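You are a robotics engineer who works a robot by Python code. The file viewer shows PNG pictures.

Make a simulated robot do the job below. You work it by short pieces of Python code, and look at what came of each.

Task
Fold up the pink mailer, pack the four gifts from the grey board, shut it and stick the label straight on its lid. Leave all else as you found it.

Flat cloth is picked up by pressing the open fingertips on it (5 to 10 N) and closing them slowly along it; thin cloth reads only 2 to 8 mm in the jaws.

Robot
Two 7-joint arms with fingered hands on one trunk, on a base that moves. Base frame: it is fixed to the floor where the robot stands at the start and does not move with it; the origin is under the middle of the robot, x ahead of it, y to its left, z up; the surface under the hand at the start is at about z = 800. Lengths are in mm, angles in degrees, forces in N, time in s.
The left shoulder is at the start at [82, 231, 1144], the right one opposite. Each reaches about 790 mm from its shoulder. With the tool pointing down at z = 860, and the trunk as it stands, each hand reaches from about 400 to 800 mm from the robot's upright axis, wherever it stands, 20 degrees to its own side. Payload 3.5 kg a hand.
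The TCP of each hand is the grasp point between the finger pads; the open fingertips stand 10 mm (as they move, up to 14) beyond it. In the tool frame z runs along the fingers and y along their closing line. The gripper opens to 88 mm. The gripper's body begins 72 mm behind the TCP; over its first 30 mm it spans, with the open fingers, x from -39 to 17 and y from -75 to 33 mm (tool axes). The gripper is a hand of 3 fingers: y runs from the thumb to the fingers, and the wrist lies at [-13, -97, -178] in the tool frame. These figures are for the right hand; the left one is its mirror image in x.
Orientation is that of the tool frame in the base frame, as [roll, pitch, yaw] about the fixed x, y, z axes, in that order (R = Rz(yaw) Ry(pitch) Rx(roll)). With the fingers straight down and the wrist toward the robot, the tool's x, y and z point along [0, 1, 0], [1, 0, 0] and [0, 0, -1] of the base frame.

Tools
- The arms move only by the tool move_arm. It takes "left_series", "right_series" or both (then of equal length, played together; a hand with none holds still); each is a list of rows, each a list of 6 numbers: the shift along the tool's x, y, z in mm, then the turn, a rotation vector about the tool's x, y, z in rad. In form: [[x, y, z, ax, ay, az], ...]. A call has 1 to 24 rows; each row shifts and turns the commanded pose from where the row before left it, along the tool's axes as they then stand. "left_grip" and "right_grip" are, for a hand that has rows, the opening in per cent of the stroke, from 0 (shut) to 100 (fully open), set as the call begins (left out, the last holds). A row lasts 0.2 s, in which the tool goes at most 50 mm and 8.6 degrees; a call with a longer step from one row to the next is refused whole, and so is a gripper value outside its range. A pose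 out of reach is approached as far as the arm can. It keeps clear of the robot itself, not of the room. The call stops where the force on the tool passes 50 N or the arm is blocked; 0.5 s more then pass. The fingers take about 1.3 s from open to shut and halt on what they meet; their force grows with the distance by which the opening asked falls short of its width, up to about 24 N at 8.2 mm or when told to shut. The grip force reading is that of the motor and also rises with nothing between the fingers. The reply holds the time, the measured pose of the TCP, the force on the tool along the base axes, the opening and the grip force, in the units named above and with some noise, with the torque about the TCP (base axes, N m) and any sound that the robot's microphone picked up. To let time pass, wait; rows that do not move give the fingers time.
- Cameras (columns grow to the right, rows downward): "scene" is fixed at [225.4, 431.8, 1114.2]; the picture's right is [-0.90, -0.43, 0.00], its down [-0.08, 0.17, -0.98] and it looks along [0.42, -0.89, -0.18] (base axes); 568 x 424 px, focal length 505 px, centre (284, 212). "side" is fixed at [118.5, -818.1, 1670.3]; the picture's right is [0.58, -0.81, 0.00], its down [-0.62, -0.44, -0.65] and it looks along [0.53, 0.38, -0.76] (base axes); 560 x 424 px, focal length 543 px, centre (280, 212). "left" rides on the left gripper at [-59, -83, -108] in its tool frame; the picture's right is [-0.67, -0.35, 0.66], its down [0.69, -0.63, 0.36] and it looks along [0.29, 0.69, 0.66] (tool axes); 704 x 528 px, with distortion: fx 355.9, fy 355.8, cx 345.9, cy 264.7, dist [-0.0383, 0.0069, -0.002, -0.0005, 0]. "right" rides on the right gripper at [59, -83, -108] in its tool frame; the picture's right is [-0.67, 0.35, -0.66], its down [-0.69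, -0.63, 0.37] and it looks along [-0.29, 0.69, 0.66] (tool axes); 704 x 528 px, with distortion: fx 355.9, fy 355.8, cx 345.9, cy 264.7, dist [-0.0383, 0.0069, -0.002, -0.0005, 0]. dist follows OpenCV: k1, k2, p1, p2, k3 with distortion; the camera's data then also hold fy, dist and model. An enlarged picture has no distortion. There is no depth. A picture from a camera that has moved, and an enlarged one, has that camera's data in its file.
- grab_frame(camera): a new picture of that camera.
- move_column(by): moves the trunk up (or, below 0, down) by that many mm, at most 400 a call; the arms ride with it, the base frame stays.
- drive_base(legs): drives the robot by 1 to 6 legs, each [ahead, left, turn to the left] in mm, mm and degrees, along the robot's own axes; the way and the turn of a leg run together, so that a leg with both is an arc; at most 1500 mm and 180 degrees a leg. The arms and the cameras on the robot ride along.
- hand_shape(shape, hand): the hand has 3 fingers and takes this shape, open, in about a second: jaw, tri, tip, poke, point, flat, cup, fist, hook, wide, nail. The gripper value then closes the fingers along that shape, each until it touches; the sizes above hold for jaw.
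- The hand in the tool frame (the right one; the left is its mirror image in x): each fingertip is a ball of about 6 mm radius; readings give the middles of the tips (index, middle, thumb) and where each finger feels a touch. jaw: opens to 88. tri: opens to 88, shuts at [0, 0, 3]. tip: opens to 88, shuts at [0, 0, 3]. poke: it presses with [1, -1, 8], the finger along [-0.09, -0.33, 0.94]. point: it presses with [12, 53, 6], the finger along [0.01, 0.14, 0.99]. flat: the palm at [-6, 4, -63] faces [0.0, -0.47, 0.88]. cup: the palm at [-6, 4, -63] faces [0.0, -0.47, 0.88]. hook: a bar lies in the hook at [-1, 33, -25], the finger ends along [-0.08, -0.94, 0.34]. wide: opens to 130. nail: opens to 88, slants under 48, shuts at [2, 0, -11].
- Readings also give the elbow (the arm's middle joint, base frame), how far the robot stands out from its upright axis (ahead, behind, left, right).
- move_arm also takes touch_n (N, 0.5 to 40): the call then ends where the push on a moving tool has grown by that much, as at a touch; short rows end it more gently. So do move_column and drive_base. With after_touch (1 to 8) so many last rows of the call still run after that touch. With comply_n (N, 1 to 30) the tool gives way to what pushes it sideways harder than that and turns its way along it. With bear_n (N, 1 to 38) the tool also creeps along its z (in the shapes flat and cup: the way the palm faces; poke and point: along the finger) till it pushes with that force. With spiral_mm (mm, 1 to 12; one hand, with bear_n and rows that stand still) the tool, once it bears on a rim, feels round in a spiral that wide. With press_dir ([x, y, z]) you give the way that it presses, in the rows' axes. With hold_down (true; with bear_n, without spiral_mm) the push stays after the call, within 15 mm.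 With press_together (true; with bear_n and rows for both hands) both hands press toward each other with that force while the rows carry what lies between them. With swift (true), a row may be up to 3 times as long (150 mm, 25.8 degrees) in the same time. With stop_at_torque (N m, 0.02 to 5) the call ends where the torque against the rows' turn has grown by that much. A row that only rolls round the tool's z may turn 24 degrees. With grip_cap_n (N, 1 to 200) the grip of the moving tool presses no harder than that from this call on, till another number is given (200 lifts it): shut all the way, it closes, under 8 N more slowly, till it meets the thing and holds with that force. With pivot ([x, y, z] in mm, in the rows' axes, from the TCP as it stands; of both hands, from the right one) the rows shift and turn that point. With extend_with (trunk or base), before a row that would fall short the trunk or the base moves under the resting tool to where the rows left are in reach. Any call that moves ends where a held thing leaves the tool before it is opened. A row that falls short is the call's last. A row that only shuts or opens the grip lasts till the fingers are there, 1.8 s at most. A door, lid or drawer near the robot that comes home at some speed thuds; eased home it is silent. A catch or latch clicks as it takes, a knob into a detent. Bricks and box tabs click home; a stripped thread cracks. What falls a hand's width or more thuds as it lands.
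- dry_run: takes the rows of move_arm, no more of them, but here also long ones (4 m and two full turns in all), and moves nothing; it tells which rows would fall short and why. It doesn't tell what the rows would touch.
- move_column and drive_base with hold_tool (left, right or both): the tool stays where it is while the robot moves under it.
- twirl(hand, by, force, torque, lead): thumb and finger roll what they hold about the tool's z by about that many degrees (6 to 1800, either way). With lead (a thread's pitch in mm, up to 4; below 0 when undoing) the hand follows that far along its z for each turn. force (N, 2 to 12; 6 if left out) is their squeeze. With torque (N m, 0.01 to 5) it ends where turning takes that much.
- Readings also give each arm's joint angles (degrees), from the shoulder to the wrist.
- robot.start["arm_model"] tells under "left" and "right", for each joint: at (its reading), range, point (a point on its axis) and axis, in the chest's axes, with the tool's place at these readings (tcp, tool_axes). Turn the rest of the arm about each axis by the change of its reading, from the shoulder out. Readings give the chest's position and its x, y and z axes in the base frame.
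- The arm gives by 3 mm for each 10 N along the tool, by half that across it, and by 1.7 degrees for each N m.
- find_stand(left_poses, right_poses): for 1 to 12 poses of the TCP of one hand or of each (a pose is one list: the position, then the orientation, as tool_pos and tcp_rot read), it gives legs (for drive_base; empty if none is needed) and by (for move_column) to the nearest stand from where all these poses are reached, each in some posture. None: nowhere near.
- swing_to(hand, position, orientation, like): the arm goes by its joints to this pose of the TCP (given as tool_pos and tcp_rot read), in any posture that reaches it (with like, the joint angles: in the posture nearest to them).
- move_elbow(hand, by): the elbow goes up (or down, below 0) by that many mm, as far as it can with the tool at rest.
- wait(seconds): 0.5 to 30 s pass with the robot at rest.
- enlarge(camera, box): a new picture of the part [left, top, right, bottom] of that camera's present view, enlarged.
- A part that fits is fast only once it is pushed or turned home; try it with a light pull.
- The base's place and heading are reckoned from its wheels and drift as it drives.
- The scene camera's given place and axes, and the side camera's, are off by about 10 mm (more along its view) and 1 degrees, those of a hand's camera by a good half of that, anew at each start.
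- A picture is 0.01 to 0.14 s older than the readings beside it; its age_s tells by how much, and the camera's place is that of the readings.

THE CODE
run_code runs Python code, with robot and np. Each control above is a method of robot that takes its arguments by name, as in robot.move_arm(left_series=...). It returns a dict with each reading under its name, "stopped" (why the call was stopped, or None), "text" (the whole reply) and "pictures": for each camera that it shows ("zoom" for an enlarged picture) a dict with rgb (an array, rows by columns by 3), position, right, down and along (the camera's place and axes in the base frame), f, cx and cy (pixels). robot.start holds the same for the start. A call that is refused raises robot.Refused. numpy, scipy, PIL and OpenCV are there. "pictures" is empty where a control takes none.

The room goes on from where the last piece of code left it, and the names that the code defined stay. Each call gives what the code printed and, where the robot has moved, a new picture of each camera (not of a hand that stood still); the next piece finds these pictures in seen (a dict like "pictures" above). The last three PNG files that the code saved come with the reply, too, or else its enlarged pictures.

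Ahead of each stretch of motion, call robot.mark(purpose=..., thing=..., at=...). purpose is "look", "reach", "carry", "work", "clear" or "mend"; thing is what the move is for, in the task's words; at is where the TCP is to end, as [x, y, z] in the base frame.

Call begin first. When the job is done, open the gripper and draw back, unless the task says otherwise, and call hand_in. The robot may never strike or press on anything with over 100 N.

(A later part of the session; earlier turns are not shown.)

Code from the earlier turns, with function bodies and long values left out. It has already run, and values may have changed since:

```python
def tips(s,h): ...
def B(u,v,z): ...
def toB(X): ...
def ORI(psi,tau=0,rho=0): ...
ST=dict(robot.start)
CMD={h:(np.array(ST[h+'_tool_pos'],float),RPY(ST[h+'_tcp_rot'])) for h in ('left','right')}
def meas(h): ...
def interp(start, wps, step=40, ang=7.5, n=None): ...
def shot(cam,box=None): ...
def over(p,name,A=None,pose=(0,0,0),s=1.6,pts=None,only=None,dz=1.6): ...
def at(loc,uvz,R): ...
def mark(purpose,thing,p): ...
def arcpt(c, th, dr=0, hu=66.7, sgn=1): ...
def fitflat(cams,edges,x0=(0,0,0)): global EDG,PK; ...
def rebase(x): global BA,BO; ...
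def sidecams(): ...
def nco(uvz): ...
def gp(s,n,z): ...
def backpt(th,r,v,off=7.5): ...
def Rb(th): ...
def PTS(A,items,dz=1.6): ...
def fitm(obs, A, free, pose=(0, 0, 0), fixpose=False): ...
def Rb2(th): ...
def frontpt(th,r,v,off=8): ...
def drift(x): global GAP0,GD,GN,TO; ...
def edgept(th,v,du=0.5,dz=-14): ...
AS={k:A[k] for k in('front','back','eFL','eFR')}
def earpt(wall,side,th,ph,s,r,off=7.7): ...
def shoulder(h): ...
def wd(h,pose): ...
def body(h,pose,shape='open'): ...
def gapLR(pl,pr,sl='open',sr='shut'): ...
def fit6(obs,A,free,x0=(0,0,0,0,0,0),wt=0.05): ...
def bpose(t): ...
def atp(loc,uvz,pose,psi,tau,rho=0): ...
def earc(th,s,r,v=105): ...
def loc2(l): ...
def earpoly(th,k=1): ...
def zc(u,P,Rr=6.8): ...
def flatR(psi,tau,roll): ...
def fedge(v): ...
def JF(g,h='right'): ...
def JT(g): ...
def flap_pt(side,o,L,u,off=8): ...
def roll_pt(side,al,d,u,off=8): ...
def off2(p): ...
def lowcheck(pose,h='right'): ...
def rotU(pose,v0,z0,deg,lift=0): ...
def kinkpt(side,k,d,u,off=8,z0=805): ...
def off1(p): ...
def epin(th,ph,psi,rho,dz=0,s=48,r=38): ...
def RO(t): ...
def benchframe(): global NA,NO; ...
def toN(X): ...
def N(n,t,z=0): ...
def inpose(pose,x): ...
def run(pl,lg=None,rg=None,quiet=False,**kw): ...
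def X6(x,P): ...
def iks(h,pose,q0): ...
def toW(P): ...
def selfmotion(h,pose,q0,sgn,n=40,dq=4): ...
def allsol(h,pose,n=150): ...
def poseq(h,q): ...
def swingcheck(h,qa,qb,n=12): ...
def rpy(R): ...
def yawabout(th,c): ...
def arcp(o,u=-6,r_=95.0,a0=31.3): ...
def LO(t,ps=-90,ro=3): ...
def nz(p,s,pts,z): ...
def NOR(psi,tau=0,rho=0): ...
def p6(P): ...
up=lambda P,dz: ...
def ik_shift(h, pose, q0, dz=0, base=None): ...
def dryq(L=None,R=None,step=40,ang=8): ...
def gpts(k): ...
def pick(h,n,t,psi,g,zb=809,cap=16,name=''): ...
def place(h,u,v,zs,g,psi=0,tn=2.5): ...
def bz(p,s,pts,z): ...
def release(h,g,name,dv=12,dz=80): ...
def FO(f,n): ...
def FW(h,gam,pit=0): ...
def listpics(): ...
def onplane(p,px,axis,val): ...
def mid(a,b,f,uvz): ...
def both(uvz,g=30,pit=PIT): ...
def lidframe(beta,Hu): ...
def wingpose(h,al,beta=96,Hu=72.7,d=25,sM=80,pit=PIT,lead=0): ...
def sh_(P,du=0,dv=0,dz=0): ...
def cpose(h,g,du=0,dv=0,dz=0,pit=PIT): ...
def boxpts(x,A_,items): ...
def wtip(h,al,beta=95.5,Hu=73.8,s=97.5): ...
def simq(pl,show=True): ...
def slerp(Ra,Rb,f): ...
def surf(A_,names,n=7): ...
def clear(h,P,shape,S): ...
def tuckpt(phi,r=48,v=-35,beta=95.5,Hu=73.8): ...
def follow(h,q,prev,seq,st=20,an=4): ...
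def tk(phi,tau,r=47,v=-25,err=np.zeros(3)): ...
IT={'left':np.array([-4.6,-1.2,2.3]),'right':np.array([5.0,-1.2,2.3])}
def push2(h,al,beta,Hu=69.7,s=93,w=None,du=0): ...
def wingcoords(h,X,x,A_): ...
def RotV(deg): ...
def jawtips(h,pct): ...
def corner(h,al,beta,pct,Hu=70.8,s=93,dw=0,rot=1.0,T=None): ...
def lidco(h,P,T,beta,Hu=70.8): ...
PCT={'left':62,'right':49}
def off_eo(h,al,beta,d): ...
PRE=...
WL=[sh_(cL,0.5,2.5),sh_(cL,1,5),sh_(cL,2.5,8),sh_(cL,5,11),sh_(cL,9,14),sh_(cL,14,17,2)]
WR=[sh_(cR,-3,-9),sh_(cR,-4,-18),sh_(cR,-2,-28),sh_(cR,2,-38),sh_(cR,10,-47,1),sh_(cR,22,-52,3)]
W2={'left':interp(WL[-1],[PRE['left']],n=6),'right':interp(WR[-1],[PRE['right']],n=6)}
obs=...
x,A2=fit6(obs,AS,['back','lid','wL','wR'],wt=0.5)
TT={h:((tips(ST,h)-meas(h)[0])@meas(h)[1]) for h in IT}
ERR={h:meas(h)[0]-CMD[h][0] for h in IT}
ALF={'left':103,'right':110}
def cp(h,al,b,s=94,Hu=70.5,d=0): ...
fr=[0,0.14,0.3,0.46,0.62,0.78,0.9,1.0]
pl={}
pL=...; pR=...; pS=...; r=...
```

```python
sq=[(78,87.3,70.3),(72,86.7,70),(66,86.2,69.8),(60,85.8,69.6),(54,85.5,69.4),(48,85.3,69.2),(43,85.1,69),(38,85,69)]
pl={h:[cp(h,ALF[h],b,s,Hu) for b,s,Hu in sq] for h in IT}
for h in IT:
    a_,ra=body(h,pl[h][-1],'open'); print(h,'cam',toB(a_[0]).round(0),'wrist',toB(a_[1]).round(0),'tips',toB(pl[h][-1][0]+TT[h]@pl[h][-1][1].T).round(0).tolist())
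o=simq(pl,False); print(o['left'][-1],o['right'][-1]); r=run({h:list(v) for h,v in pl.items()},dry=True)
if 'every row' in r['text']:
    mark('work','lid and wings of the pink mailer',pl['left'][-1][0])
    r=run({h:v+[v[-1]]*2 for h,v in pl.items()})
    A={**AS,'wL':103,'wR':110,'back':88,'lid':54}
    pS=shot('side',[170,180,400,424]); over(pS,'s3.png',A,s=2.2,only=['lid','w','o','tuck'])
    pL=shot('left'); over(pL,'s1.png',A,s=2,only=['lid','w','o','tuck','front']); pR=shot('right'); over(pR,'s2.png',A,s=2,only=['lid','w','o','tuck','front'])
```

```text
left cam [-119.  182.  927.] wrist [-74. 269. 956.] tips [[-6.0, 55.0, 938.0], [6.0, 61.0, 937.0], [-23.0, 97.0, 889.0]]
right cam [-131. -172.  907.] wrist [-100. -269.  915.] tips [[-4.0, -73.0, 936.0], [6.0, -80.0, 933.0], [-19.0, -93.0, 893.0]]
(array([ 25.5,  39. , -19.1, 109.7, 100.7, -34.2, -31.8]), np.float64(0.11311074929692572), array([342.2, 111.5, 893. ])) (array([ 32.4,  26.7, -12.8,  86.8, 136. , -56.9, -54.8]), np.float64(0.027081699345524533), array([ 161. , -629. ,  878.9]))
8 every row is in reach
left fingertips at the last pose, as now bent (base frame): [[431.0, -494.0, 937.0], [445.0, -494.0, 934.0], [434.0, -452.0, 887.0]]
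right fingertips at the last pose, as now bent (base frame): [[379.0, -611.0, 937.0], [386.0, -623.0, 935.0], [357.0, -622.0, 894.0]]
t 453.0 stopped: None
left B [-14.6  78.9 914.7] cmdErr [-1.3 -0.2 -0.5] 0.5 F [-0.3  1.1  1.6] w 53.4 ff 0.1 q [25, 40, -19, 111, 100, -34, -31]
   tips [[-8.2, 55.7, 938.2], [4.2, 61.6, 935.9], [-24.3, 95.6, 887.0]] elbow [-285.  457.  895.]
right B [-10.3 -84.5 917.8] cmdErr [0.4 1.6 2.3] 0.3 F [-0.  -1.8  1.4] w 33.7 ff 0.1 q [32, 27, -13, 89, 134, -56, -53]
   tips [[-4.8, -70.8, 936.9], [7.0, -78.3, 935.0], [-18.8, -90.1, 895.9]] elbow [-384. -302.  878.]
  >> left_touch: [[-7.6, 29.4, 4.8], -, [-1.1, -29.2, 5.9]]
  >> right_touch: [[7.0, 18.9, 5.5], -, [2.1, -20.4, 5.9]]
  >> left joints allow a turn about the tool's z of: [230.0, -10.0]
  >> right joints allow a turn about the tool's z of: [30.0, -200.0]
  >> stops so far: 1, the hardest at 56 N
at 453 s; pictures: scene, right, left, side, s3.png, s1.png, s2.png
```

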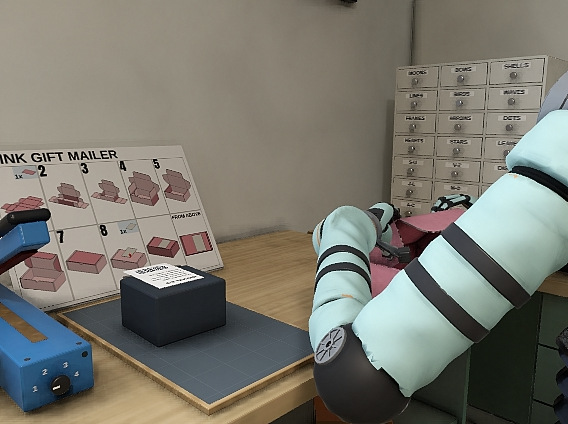

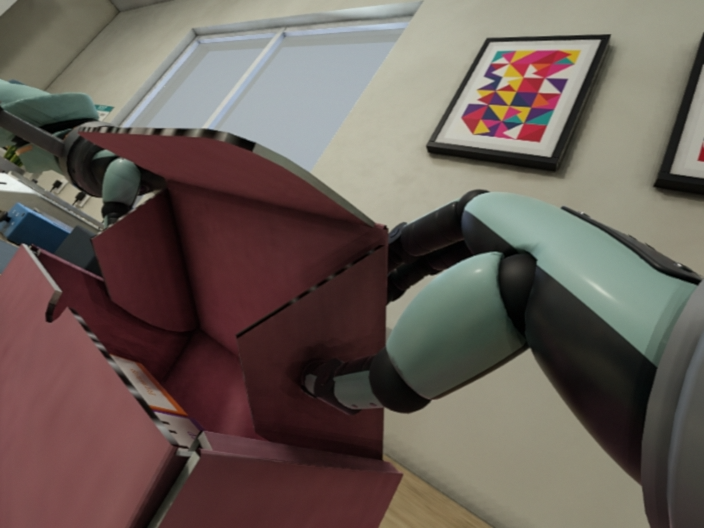

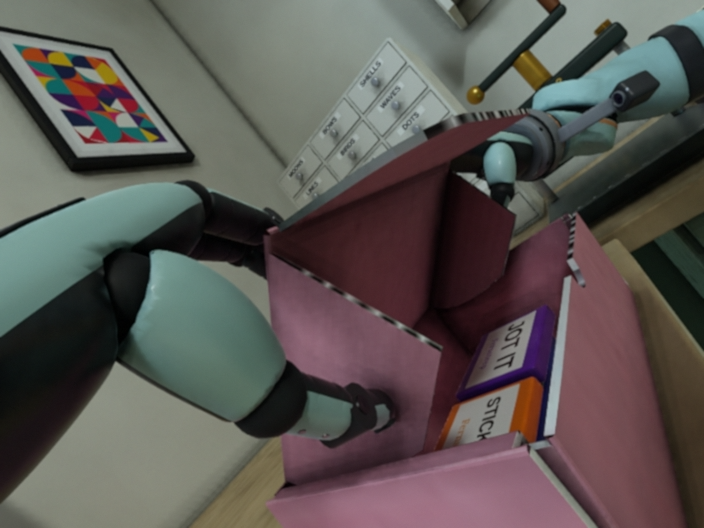

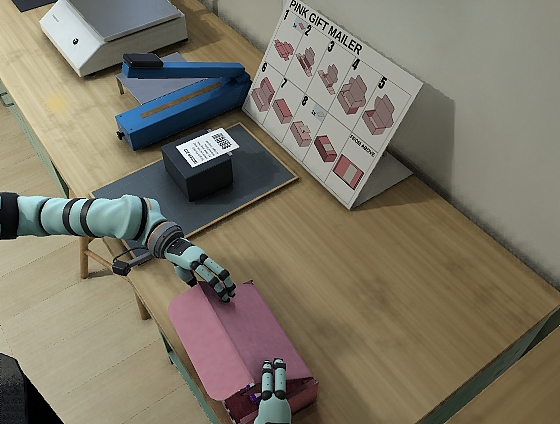

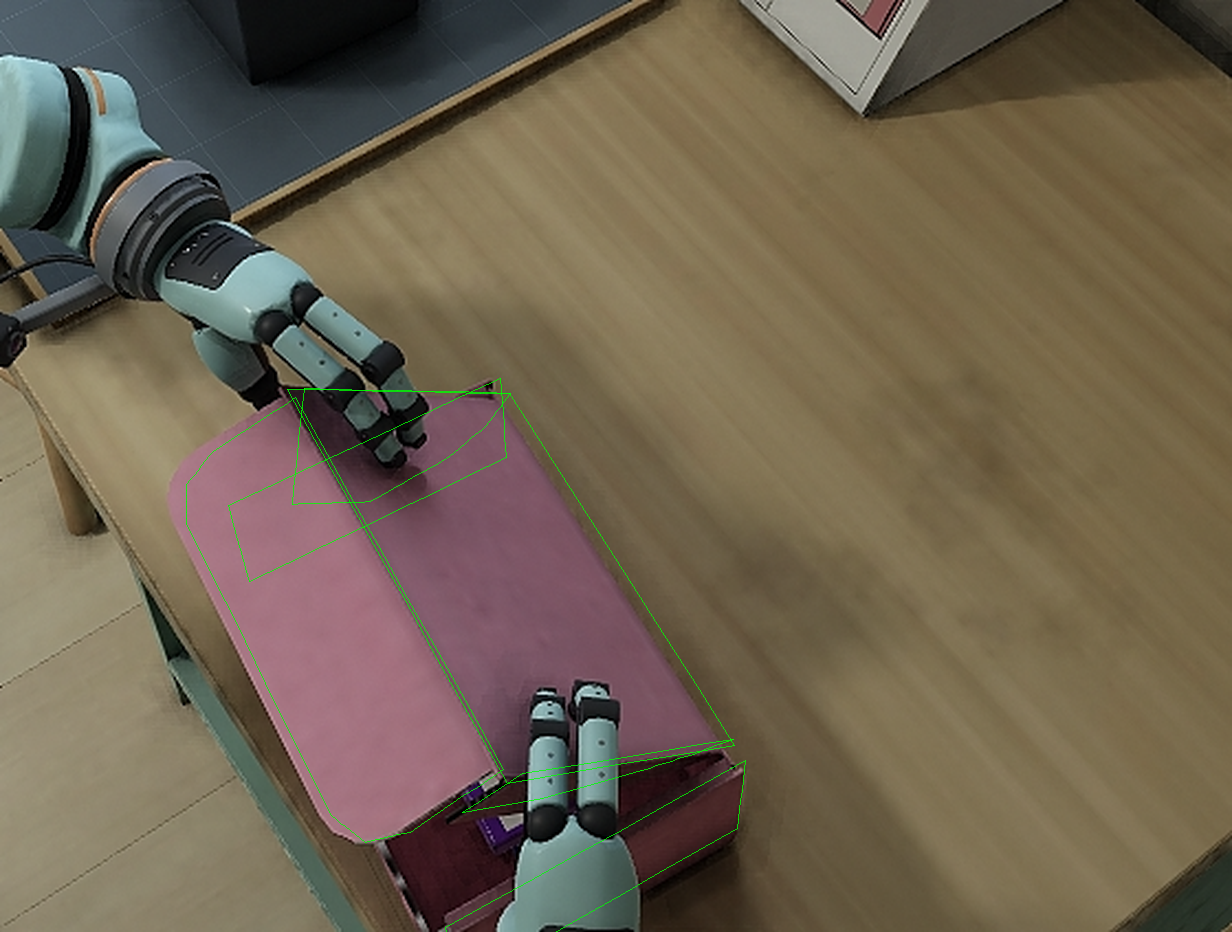

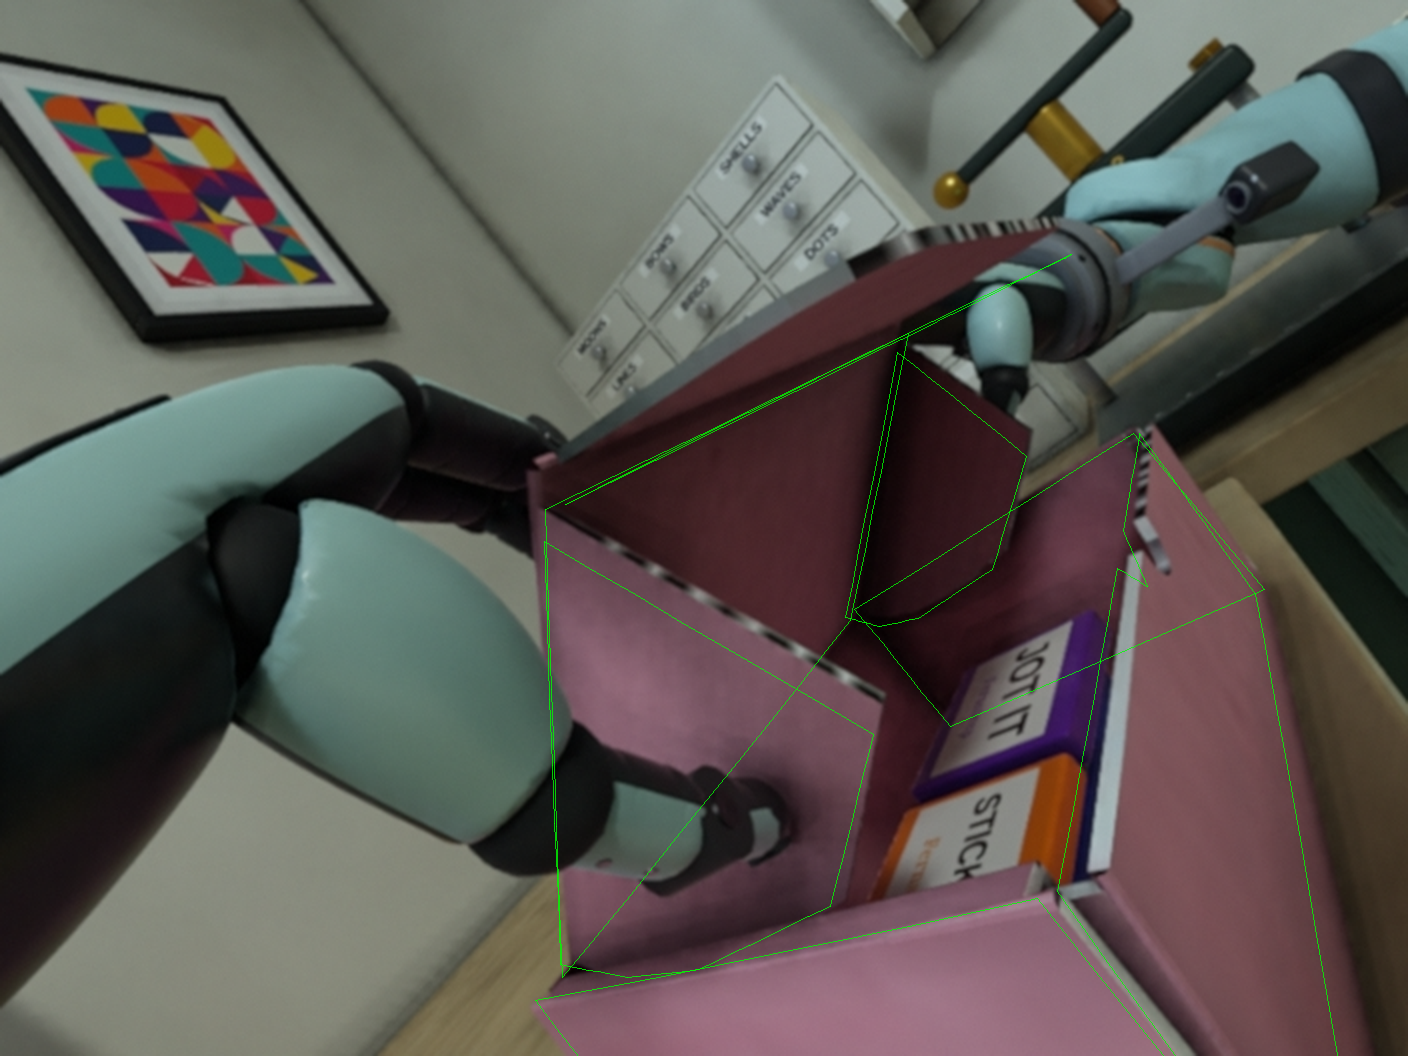

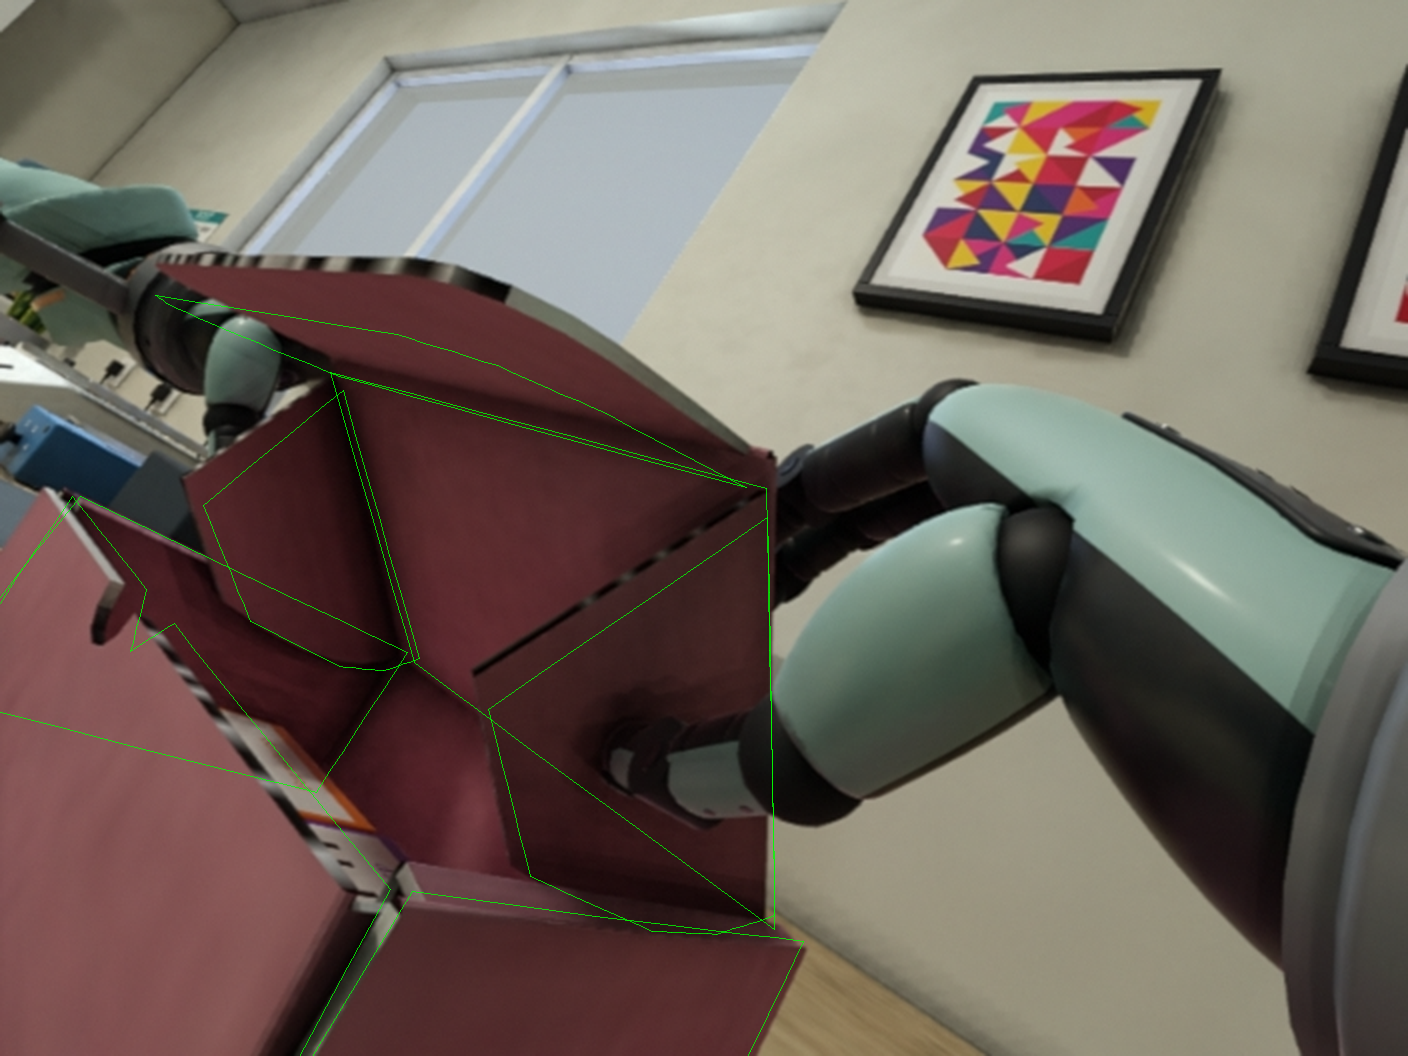

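```python
obs=[(pL,2,[(('lid',265,98,0),(543,461)),(('wL',236.7,157,-1),(885,699)),(('wR',236.7,-157),(1031,430)),(('oL',68,177.3,-1),(535,1003)),(('oL',-68,177.3,-1),(1053,895)),(('front',-135.3,11.2,0),(1135,555)),(('front',-135.3,-105,0),(1146,430)),(('tuck',322.1,86.6,0),(852,268)),(('tuck',322.1,-86.6,0),(1066,222))]),
     (pR,2,[(('lid',265,-98,0),(768,454)),(('wR',236.7,-157,-1),(474,674)),(('wL',236.7,157),(184,481)),(('wL',192.6,157),(222,602)),(('oR',68,-177.3,-1),(806,947)),(('oR',-68,-177.3,-1),(400,905)),(('front',-135.3,105,0),(55,492)),(('front',-135.3,11.2,0),(116,583)),(('tuck',322.1,-86.6,0),(507,293)),(('tuck',322.1,86.6,0),(158,263))]),
     (pS,2.2,[(('lid',265,-98,-1),(503,775)),(('lid',265,98,-1),(283,386)),(('oR',68,-177.3,-1),(745,768)),(('oL',68,177.3,-1),(491,380))])]
x,A2=fit6(obs,{**AS,'wL':103,'wR':110,'back':90,'lid':51,'front':85},['back','lid','wL','wR','tuck','front'],wt=1.0)
print(boxpts(x,A2,[('lid',135.5,0,0),('lid',265,0,0),('tuck',328,0,0),('front',-135.3,0,0),('oL',0,177.3,-1),('oR',0,-177.3,-1)]).round(1))
over(pL,'s1.png',A2,pose=x[:3],s=2,only=['lid','w','o','tuck','front','i']); over(pR,'s2.png',A2,pose=x[:3],s=2,only=['lid','w','o','tuck','front','i'])
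```

```text
pose [-3.46, -0.57, 0.31, -0.06, 0.09, -0.12] {'back': 92.7, 'lid': 46.8, 'wL': 101.0, 'wR': 113.1, 'tuck': 54.1, 'front': 86.7} res [0.7, 1.6, 0.7, 2.4, 1.9, 0.5, 1.6, 3.4, 2.9, 1.4, 0.4, 1.2, 1.9, 1.3, 1.6, 1.1, 3.4, 1.1, 0.6, 2.1, 2.4, 1.1, 1.2]
[[  60.1   -0.1  870.2]
 [ -38.3   -0.6  954.5]
 [ -99.5   -0.9  939.7]
 [ -74.    -0.9  870.2]
 [  -4.   109.1  870.8]
 [  -2.8 -110.1  871. ]]
at 453 s; pictures: s1.png, s2.png
```

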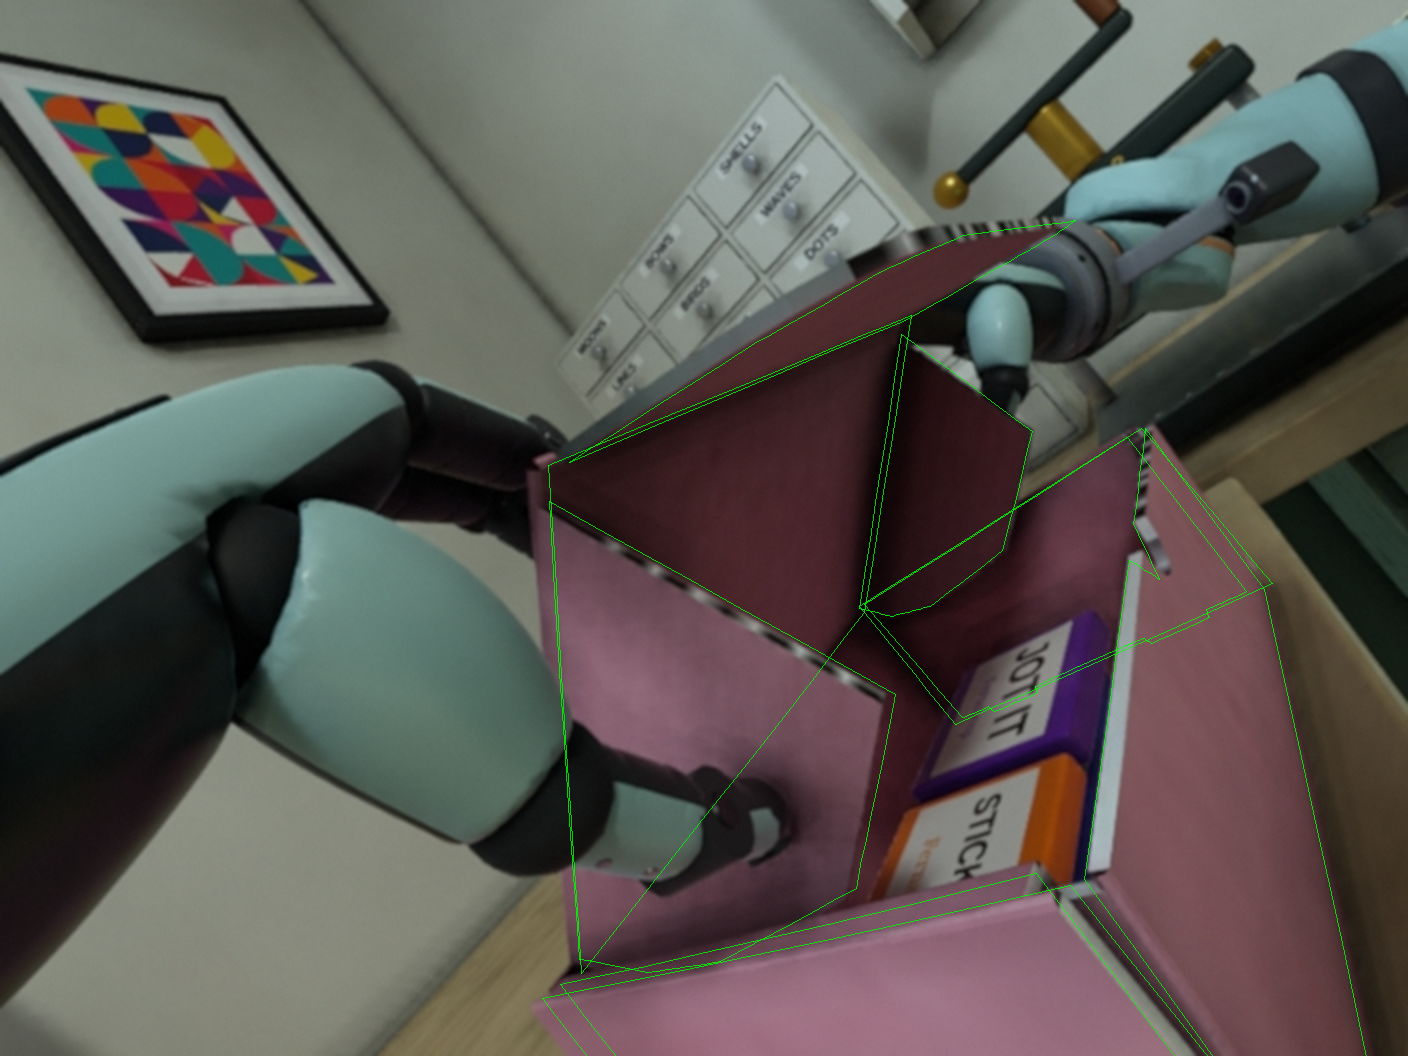

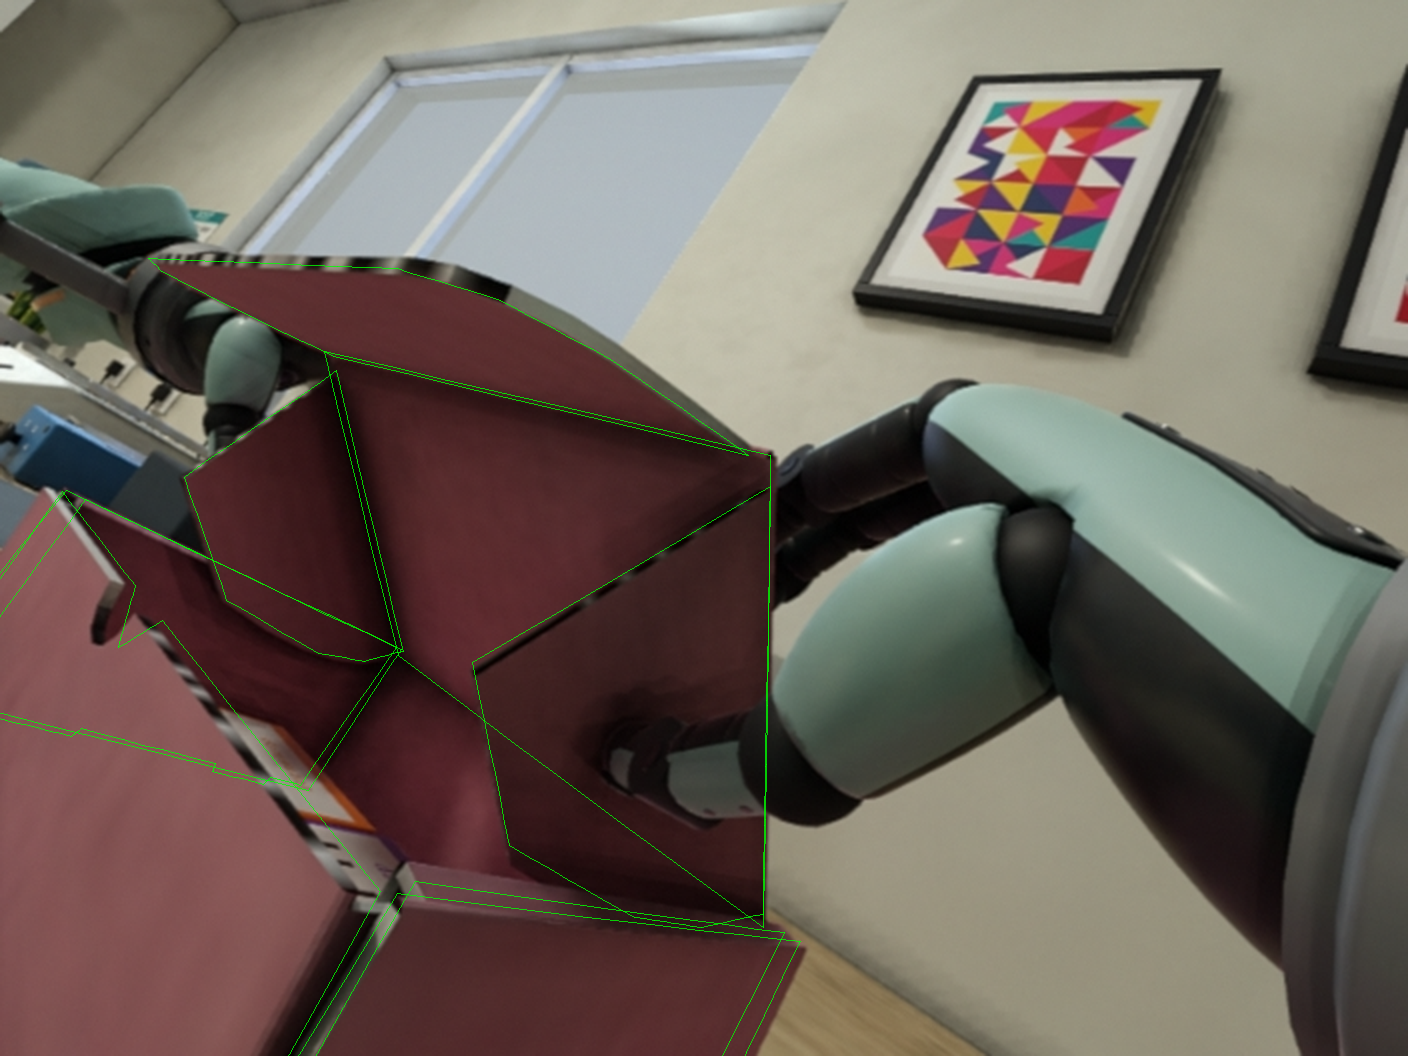

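```python
rebase([-3.46,-0.57,0.31]); AS.update(A2); AS.update({'wL':90,'wR':90})
HU=64.0
TT['left']=((tips(ST,'left')-meas('left')[0])@meas('left')[1])
tl=toB(tips(ST,'left')); print(tl.round(1), toB(tips(ST,'right')).round(1))
cL,cR=CMD['left'],CMD['right']; d=np.array([-21,106.3,875.5])-tl[2]; print('left shift',d)
WL=[sh_(cL,0,4,0),sh_(cL,0,8,0),sh_(cL,0,d[1],-1),sh_(cL,0,d[1],-4),sh_(cL,0,d[1],-7),sh_(cL,0,d[1],-9.5),sh_(cL,0,d[1],d[2])]
PT3=70; T3=jawtips('right',PT3); R3=ORI(6,12); VT=-14
def tuckp(phi,beta,r=42,d=0,Hu=HU,R_=None):
    H,es,en=lidframe(beta,Hu); a=np.radians(phi); et=es*np.cos(a)+en*np.sin(a); eo=es*np.sin(a)-en*np.cos(a)
    return at(T3[2],H+es*129.5+et*r+eo*(7.6+d)+[0,VT,0],R3 if R_ is None else R_)
T0=tuckp(54,36.5,r=46,d=16); print('T0 tips',toB(T0[0]+T3@T0[1].T).round(0))
WR=[sh_(cR,0,-6,0.5),sh_(cR,0,-13,2),sh_(cR,0,-21,6),sh_(cR,0,-30,16)]
WR+=interp(WR[-1],[(B(-18,-122,975),slerp(cR[1],R3,0.3)),(B(-35,-85,1003),slerp(cR[1],R3,0.62)),(B(-45,-35,992),slerp(cR[1],R3,0.9)),T0],40,8)
print(len(WR)); o=simq({'right':WR}); r=run({'left':list(WL),'right':list(WR)},dry=True)
S_=surf({**AS,'lid':50.5},['lid','tuck','wL','wR','oL','oR','front'])
def handpts(h,P,pct):
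    T=jawtips(h,pct); m=1 if h=='right' else -1; hs=-T[2][1]
    L=[(T[0],6.5),(T[1],6.5),(T[2],6.5),((0,-hs*0.8-14,-18),9),((0,-hs*0.45-28,-42),13),((0,-45,-65),18),((0,hs*0.8+12,-16),12),((0,hs*0.55+22,-38),13),((0,22,-62),18),((59*m,-83,-108),28),((-13*m,-97,-178),50),((-8*m,-55,-125),38)]
    return np.array([P[0]+P[1]@np.array(a,float) for a,b in L]),np.array([b for a,b in L])
def clr(h,P,pct,S):
    a_,ra=handpts(h,P,pct); D=np.linalg.norm(toB(a_)[:,None]-S[None],axis=2).min(1)-ra; return int(D.min()),int(D.argmin())
print([clr('right',P,min(70,40+8*i),S_) for i,P in enumerate(WR)])
for phi,b in ((54,36.5),(75,36),(95,35),(114,34),(114,28),(114,22)):
    P=tuckp(phi,b); print(phi,b,toB(P[0]+T3@P[1].T).round(0).tolist(),lidco('right',P,T3,b,HU),gapLR(WL[-1],P,'open','open'))
```

```text
[[ -4.4  56.3 938.2]
 [  8.   62.2 935.9]
 [-20.4  96.3 887. ]] [[ -1.8 -70.2 936.9]
 [ 10.  -77.8 935. ]
 [-15.8 -89.4 895.9]]
left shift [ -0.6  10.  -11.5]
T0 tips [[-18.  -1. 971.]
 [-16. -15. 971.]
 [-91. -14. 956.]]
14
right 0 [ 32.  27. -12.  86. 136. -58. -54.] 0.0 elbowN [ 160. -629.  879.]
right 2 [ 33.  28. -11.  86. 138. -60. -53.] 0.2 elbowN [ 159. -637.  883.]
right 4 [ 32.  36. -13.  95. 129. -49. -43.] 0.1 elbowN [ 147. -667.  901.]
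right 6 [ 37.  53. -24. 109. 100. -30. -10.] 0.1 elbowN [ 137. -728.  966.]
right 8 [ 43.  52. -26. 121.  64. -50.  42.] 0.1 elbowN [ 163. -726.  980.]
right 10 [ 54.  47. -32. 126.  61. -79.  69.] 0.0 elbowN [ 214. -707.  994.]
right 12 [  65.   39.  -42.  125.   66. -105.   90.] 0.0 elbowN [ 270. -669. 1012.]
right 13 [  68.   33.  -48.  122.   68. -118.  102.] 0.0 elbowN [ 293. -639. 1009.]
14 every row is in reach
left fingertips at the last pose, as now bent (base frame): [[436.0, -486.0, 926.0], [449.0, -485.0, 924.0], [439.0, -442.0, 875.0]]
right fingertips at the last pose, as now bent (base frame): [[383.0, -535.0, 969.0], [378.0, -549.0, 970.0], [337.0, -524.0, 960.0]]
[(-4, 2), (1, 2), (10, 2), (21, 2), (25, 2), (27, 2), (30, 2), (21, 2), (23, 2), (34, 2), (34, 2), (34, 2), (35, 2), (16, 2)]
54 36.5 [[-9.0, -1.0, 957.0], [-7.0, -15.0, 957.0], [-82.0, -14.0, 942.0]] [[110.7, -1.3, -26.3], [108.5, -15.1, -27.4], [160.3, -14.0, 29.5]] (53, (np.int64(6), np.int64(6)))
75 36 [[-5.0, -1.0, 941.0], [-3.0, -15.0, 941.0], [-78.0, -14.0, 926.0]] [[97.5, -1.3, -16.8], [95.4, -15.1, -17.9], [147.7, -14.0, 38.6]] (50, (np.int64(6), np.int64(6)))
95 35 [[3.0, -1.0, 927.0], [6.0, -15.0, 927.0], [-70.0, -14.0, 912.0]] [[82.3, -1.3, -12.0], [80.1, -15.1, -13.0], [133.4, -14.0, 42.5]] (51, (np.int64(6), np.int64(6)))
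114 34 [[15.0, -1.0, 918.0], [17.0, -15.0, 918.0], [-58.0, -14.0, 903.0]] [[67.3, -1.3, -12.2], [65.1, -15.1, -13.1], [119.4, -14.0, 41.5]] (49, (np.int64(6), np.int64(7)))
114 28 [[12.0, -1.0, 905.0], [15.0, -15.0, 905.0], [-61.0, -14.0, 890.0]] [[62.0, -1.3, -6.4], [59.7, -15.1, -7.2], [119.4, -14.0, 41.5]] (48, (np.int64(6), np.int64(7)))
114 22 [[11.0, -1.0, 892.0], [13.0, -15.0, 891.0], [-62.0, -14.0, 877.0]] [[57.3, -1.3, -0.2], [54.9, -15.1, -0.7], [119.4, -14.0, 41.5]] (48, (np.int64(6), np.int64(4)))
at 453 s; pictures: scene, side
```

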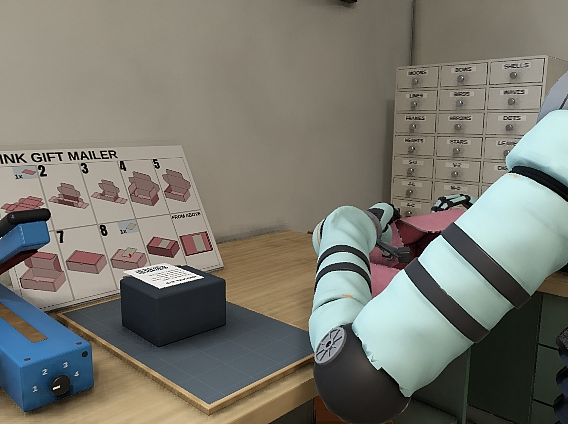

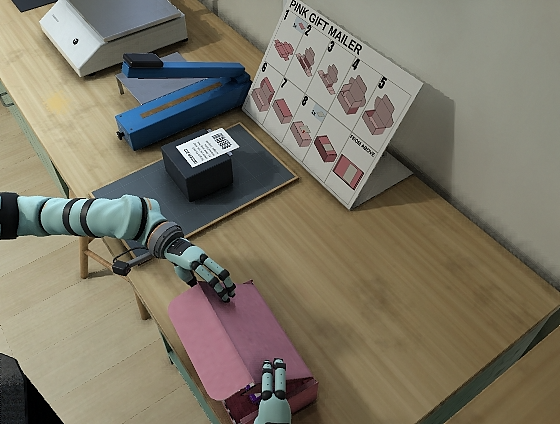

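```python
mark('reach','tuck flap of the pink mailer',T0[0])
r=run({'left':list(WL),'right':WR+[WR[-1]]*2},rg=PT3)
A={**AS,'lid':51}
pS=shot('side',[150,200,380,424]); over(pS,'s3.png',A,s=2.2,only=['lid','tuck','front'])
pL=shot('left'); over(pL,'s1.png',A,s=2,only=['lid','w','o','tuck','front']); pR=shot('right'); over(pR,'s2.png',A,s=2,only=['lid','o','tuck','front'])
```

```text
t 457.0 stopped: None
left B [-10.9  90.2 904.6] cmdErr [-1.6  0.5  0.9] 0.5 F [-0.1 -0.   5.1] w 52.6 ff 0.3 q [23, 39, -17, 110, 104, -35, -36]
   tips [[-3.4, 66.6, 929.3], [7.7, 73.0, 925.9], [-21.3, 106.3, 878.2]] elbow [-289.  461.  890.]
right B [-53.3  -8.9 968.7] cmdErr [0.9 1.2 2.2] 0.2 F [-0.4 -0.8  0.1] w 60.5 ff 0.1 q [72, 35, -52, 123, 70, -116, 106]
   tips [[-16.6, -0.3, 972.4], [-15.6, -14.4, 974.1], [-88.7, -13.2, 959.4]] elbow [-242. -299. 1031.]
  >> left_touch: [[-7.1, 30.6, 5.6], -, [-0.3, -32.9, 8.9]]
  >> left joints allow a turn about the tool's z of: [230.0, -10.0]
  >> right joints allow a turn about the tool's z of: [40.0, -170.0]
  >> stops so far: 1, the hardest at 56 N
at 457 s; pictures: scene, right, left, side, s3.png, s1.png, s2.png
```

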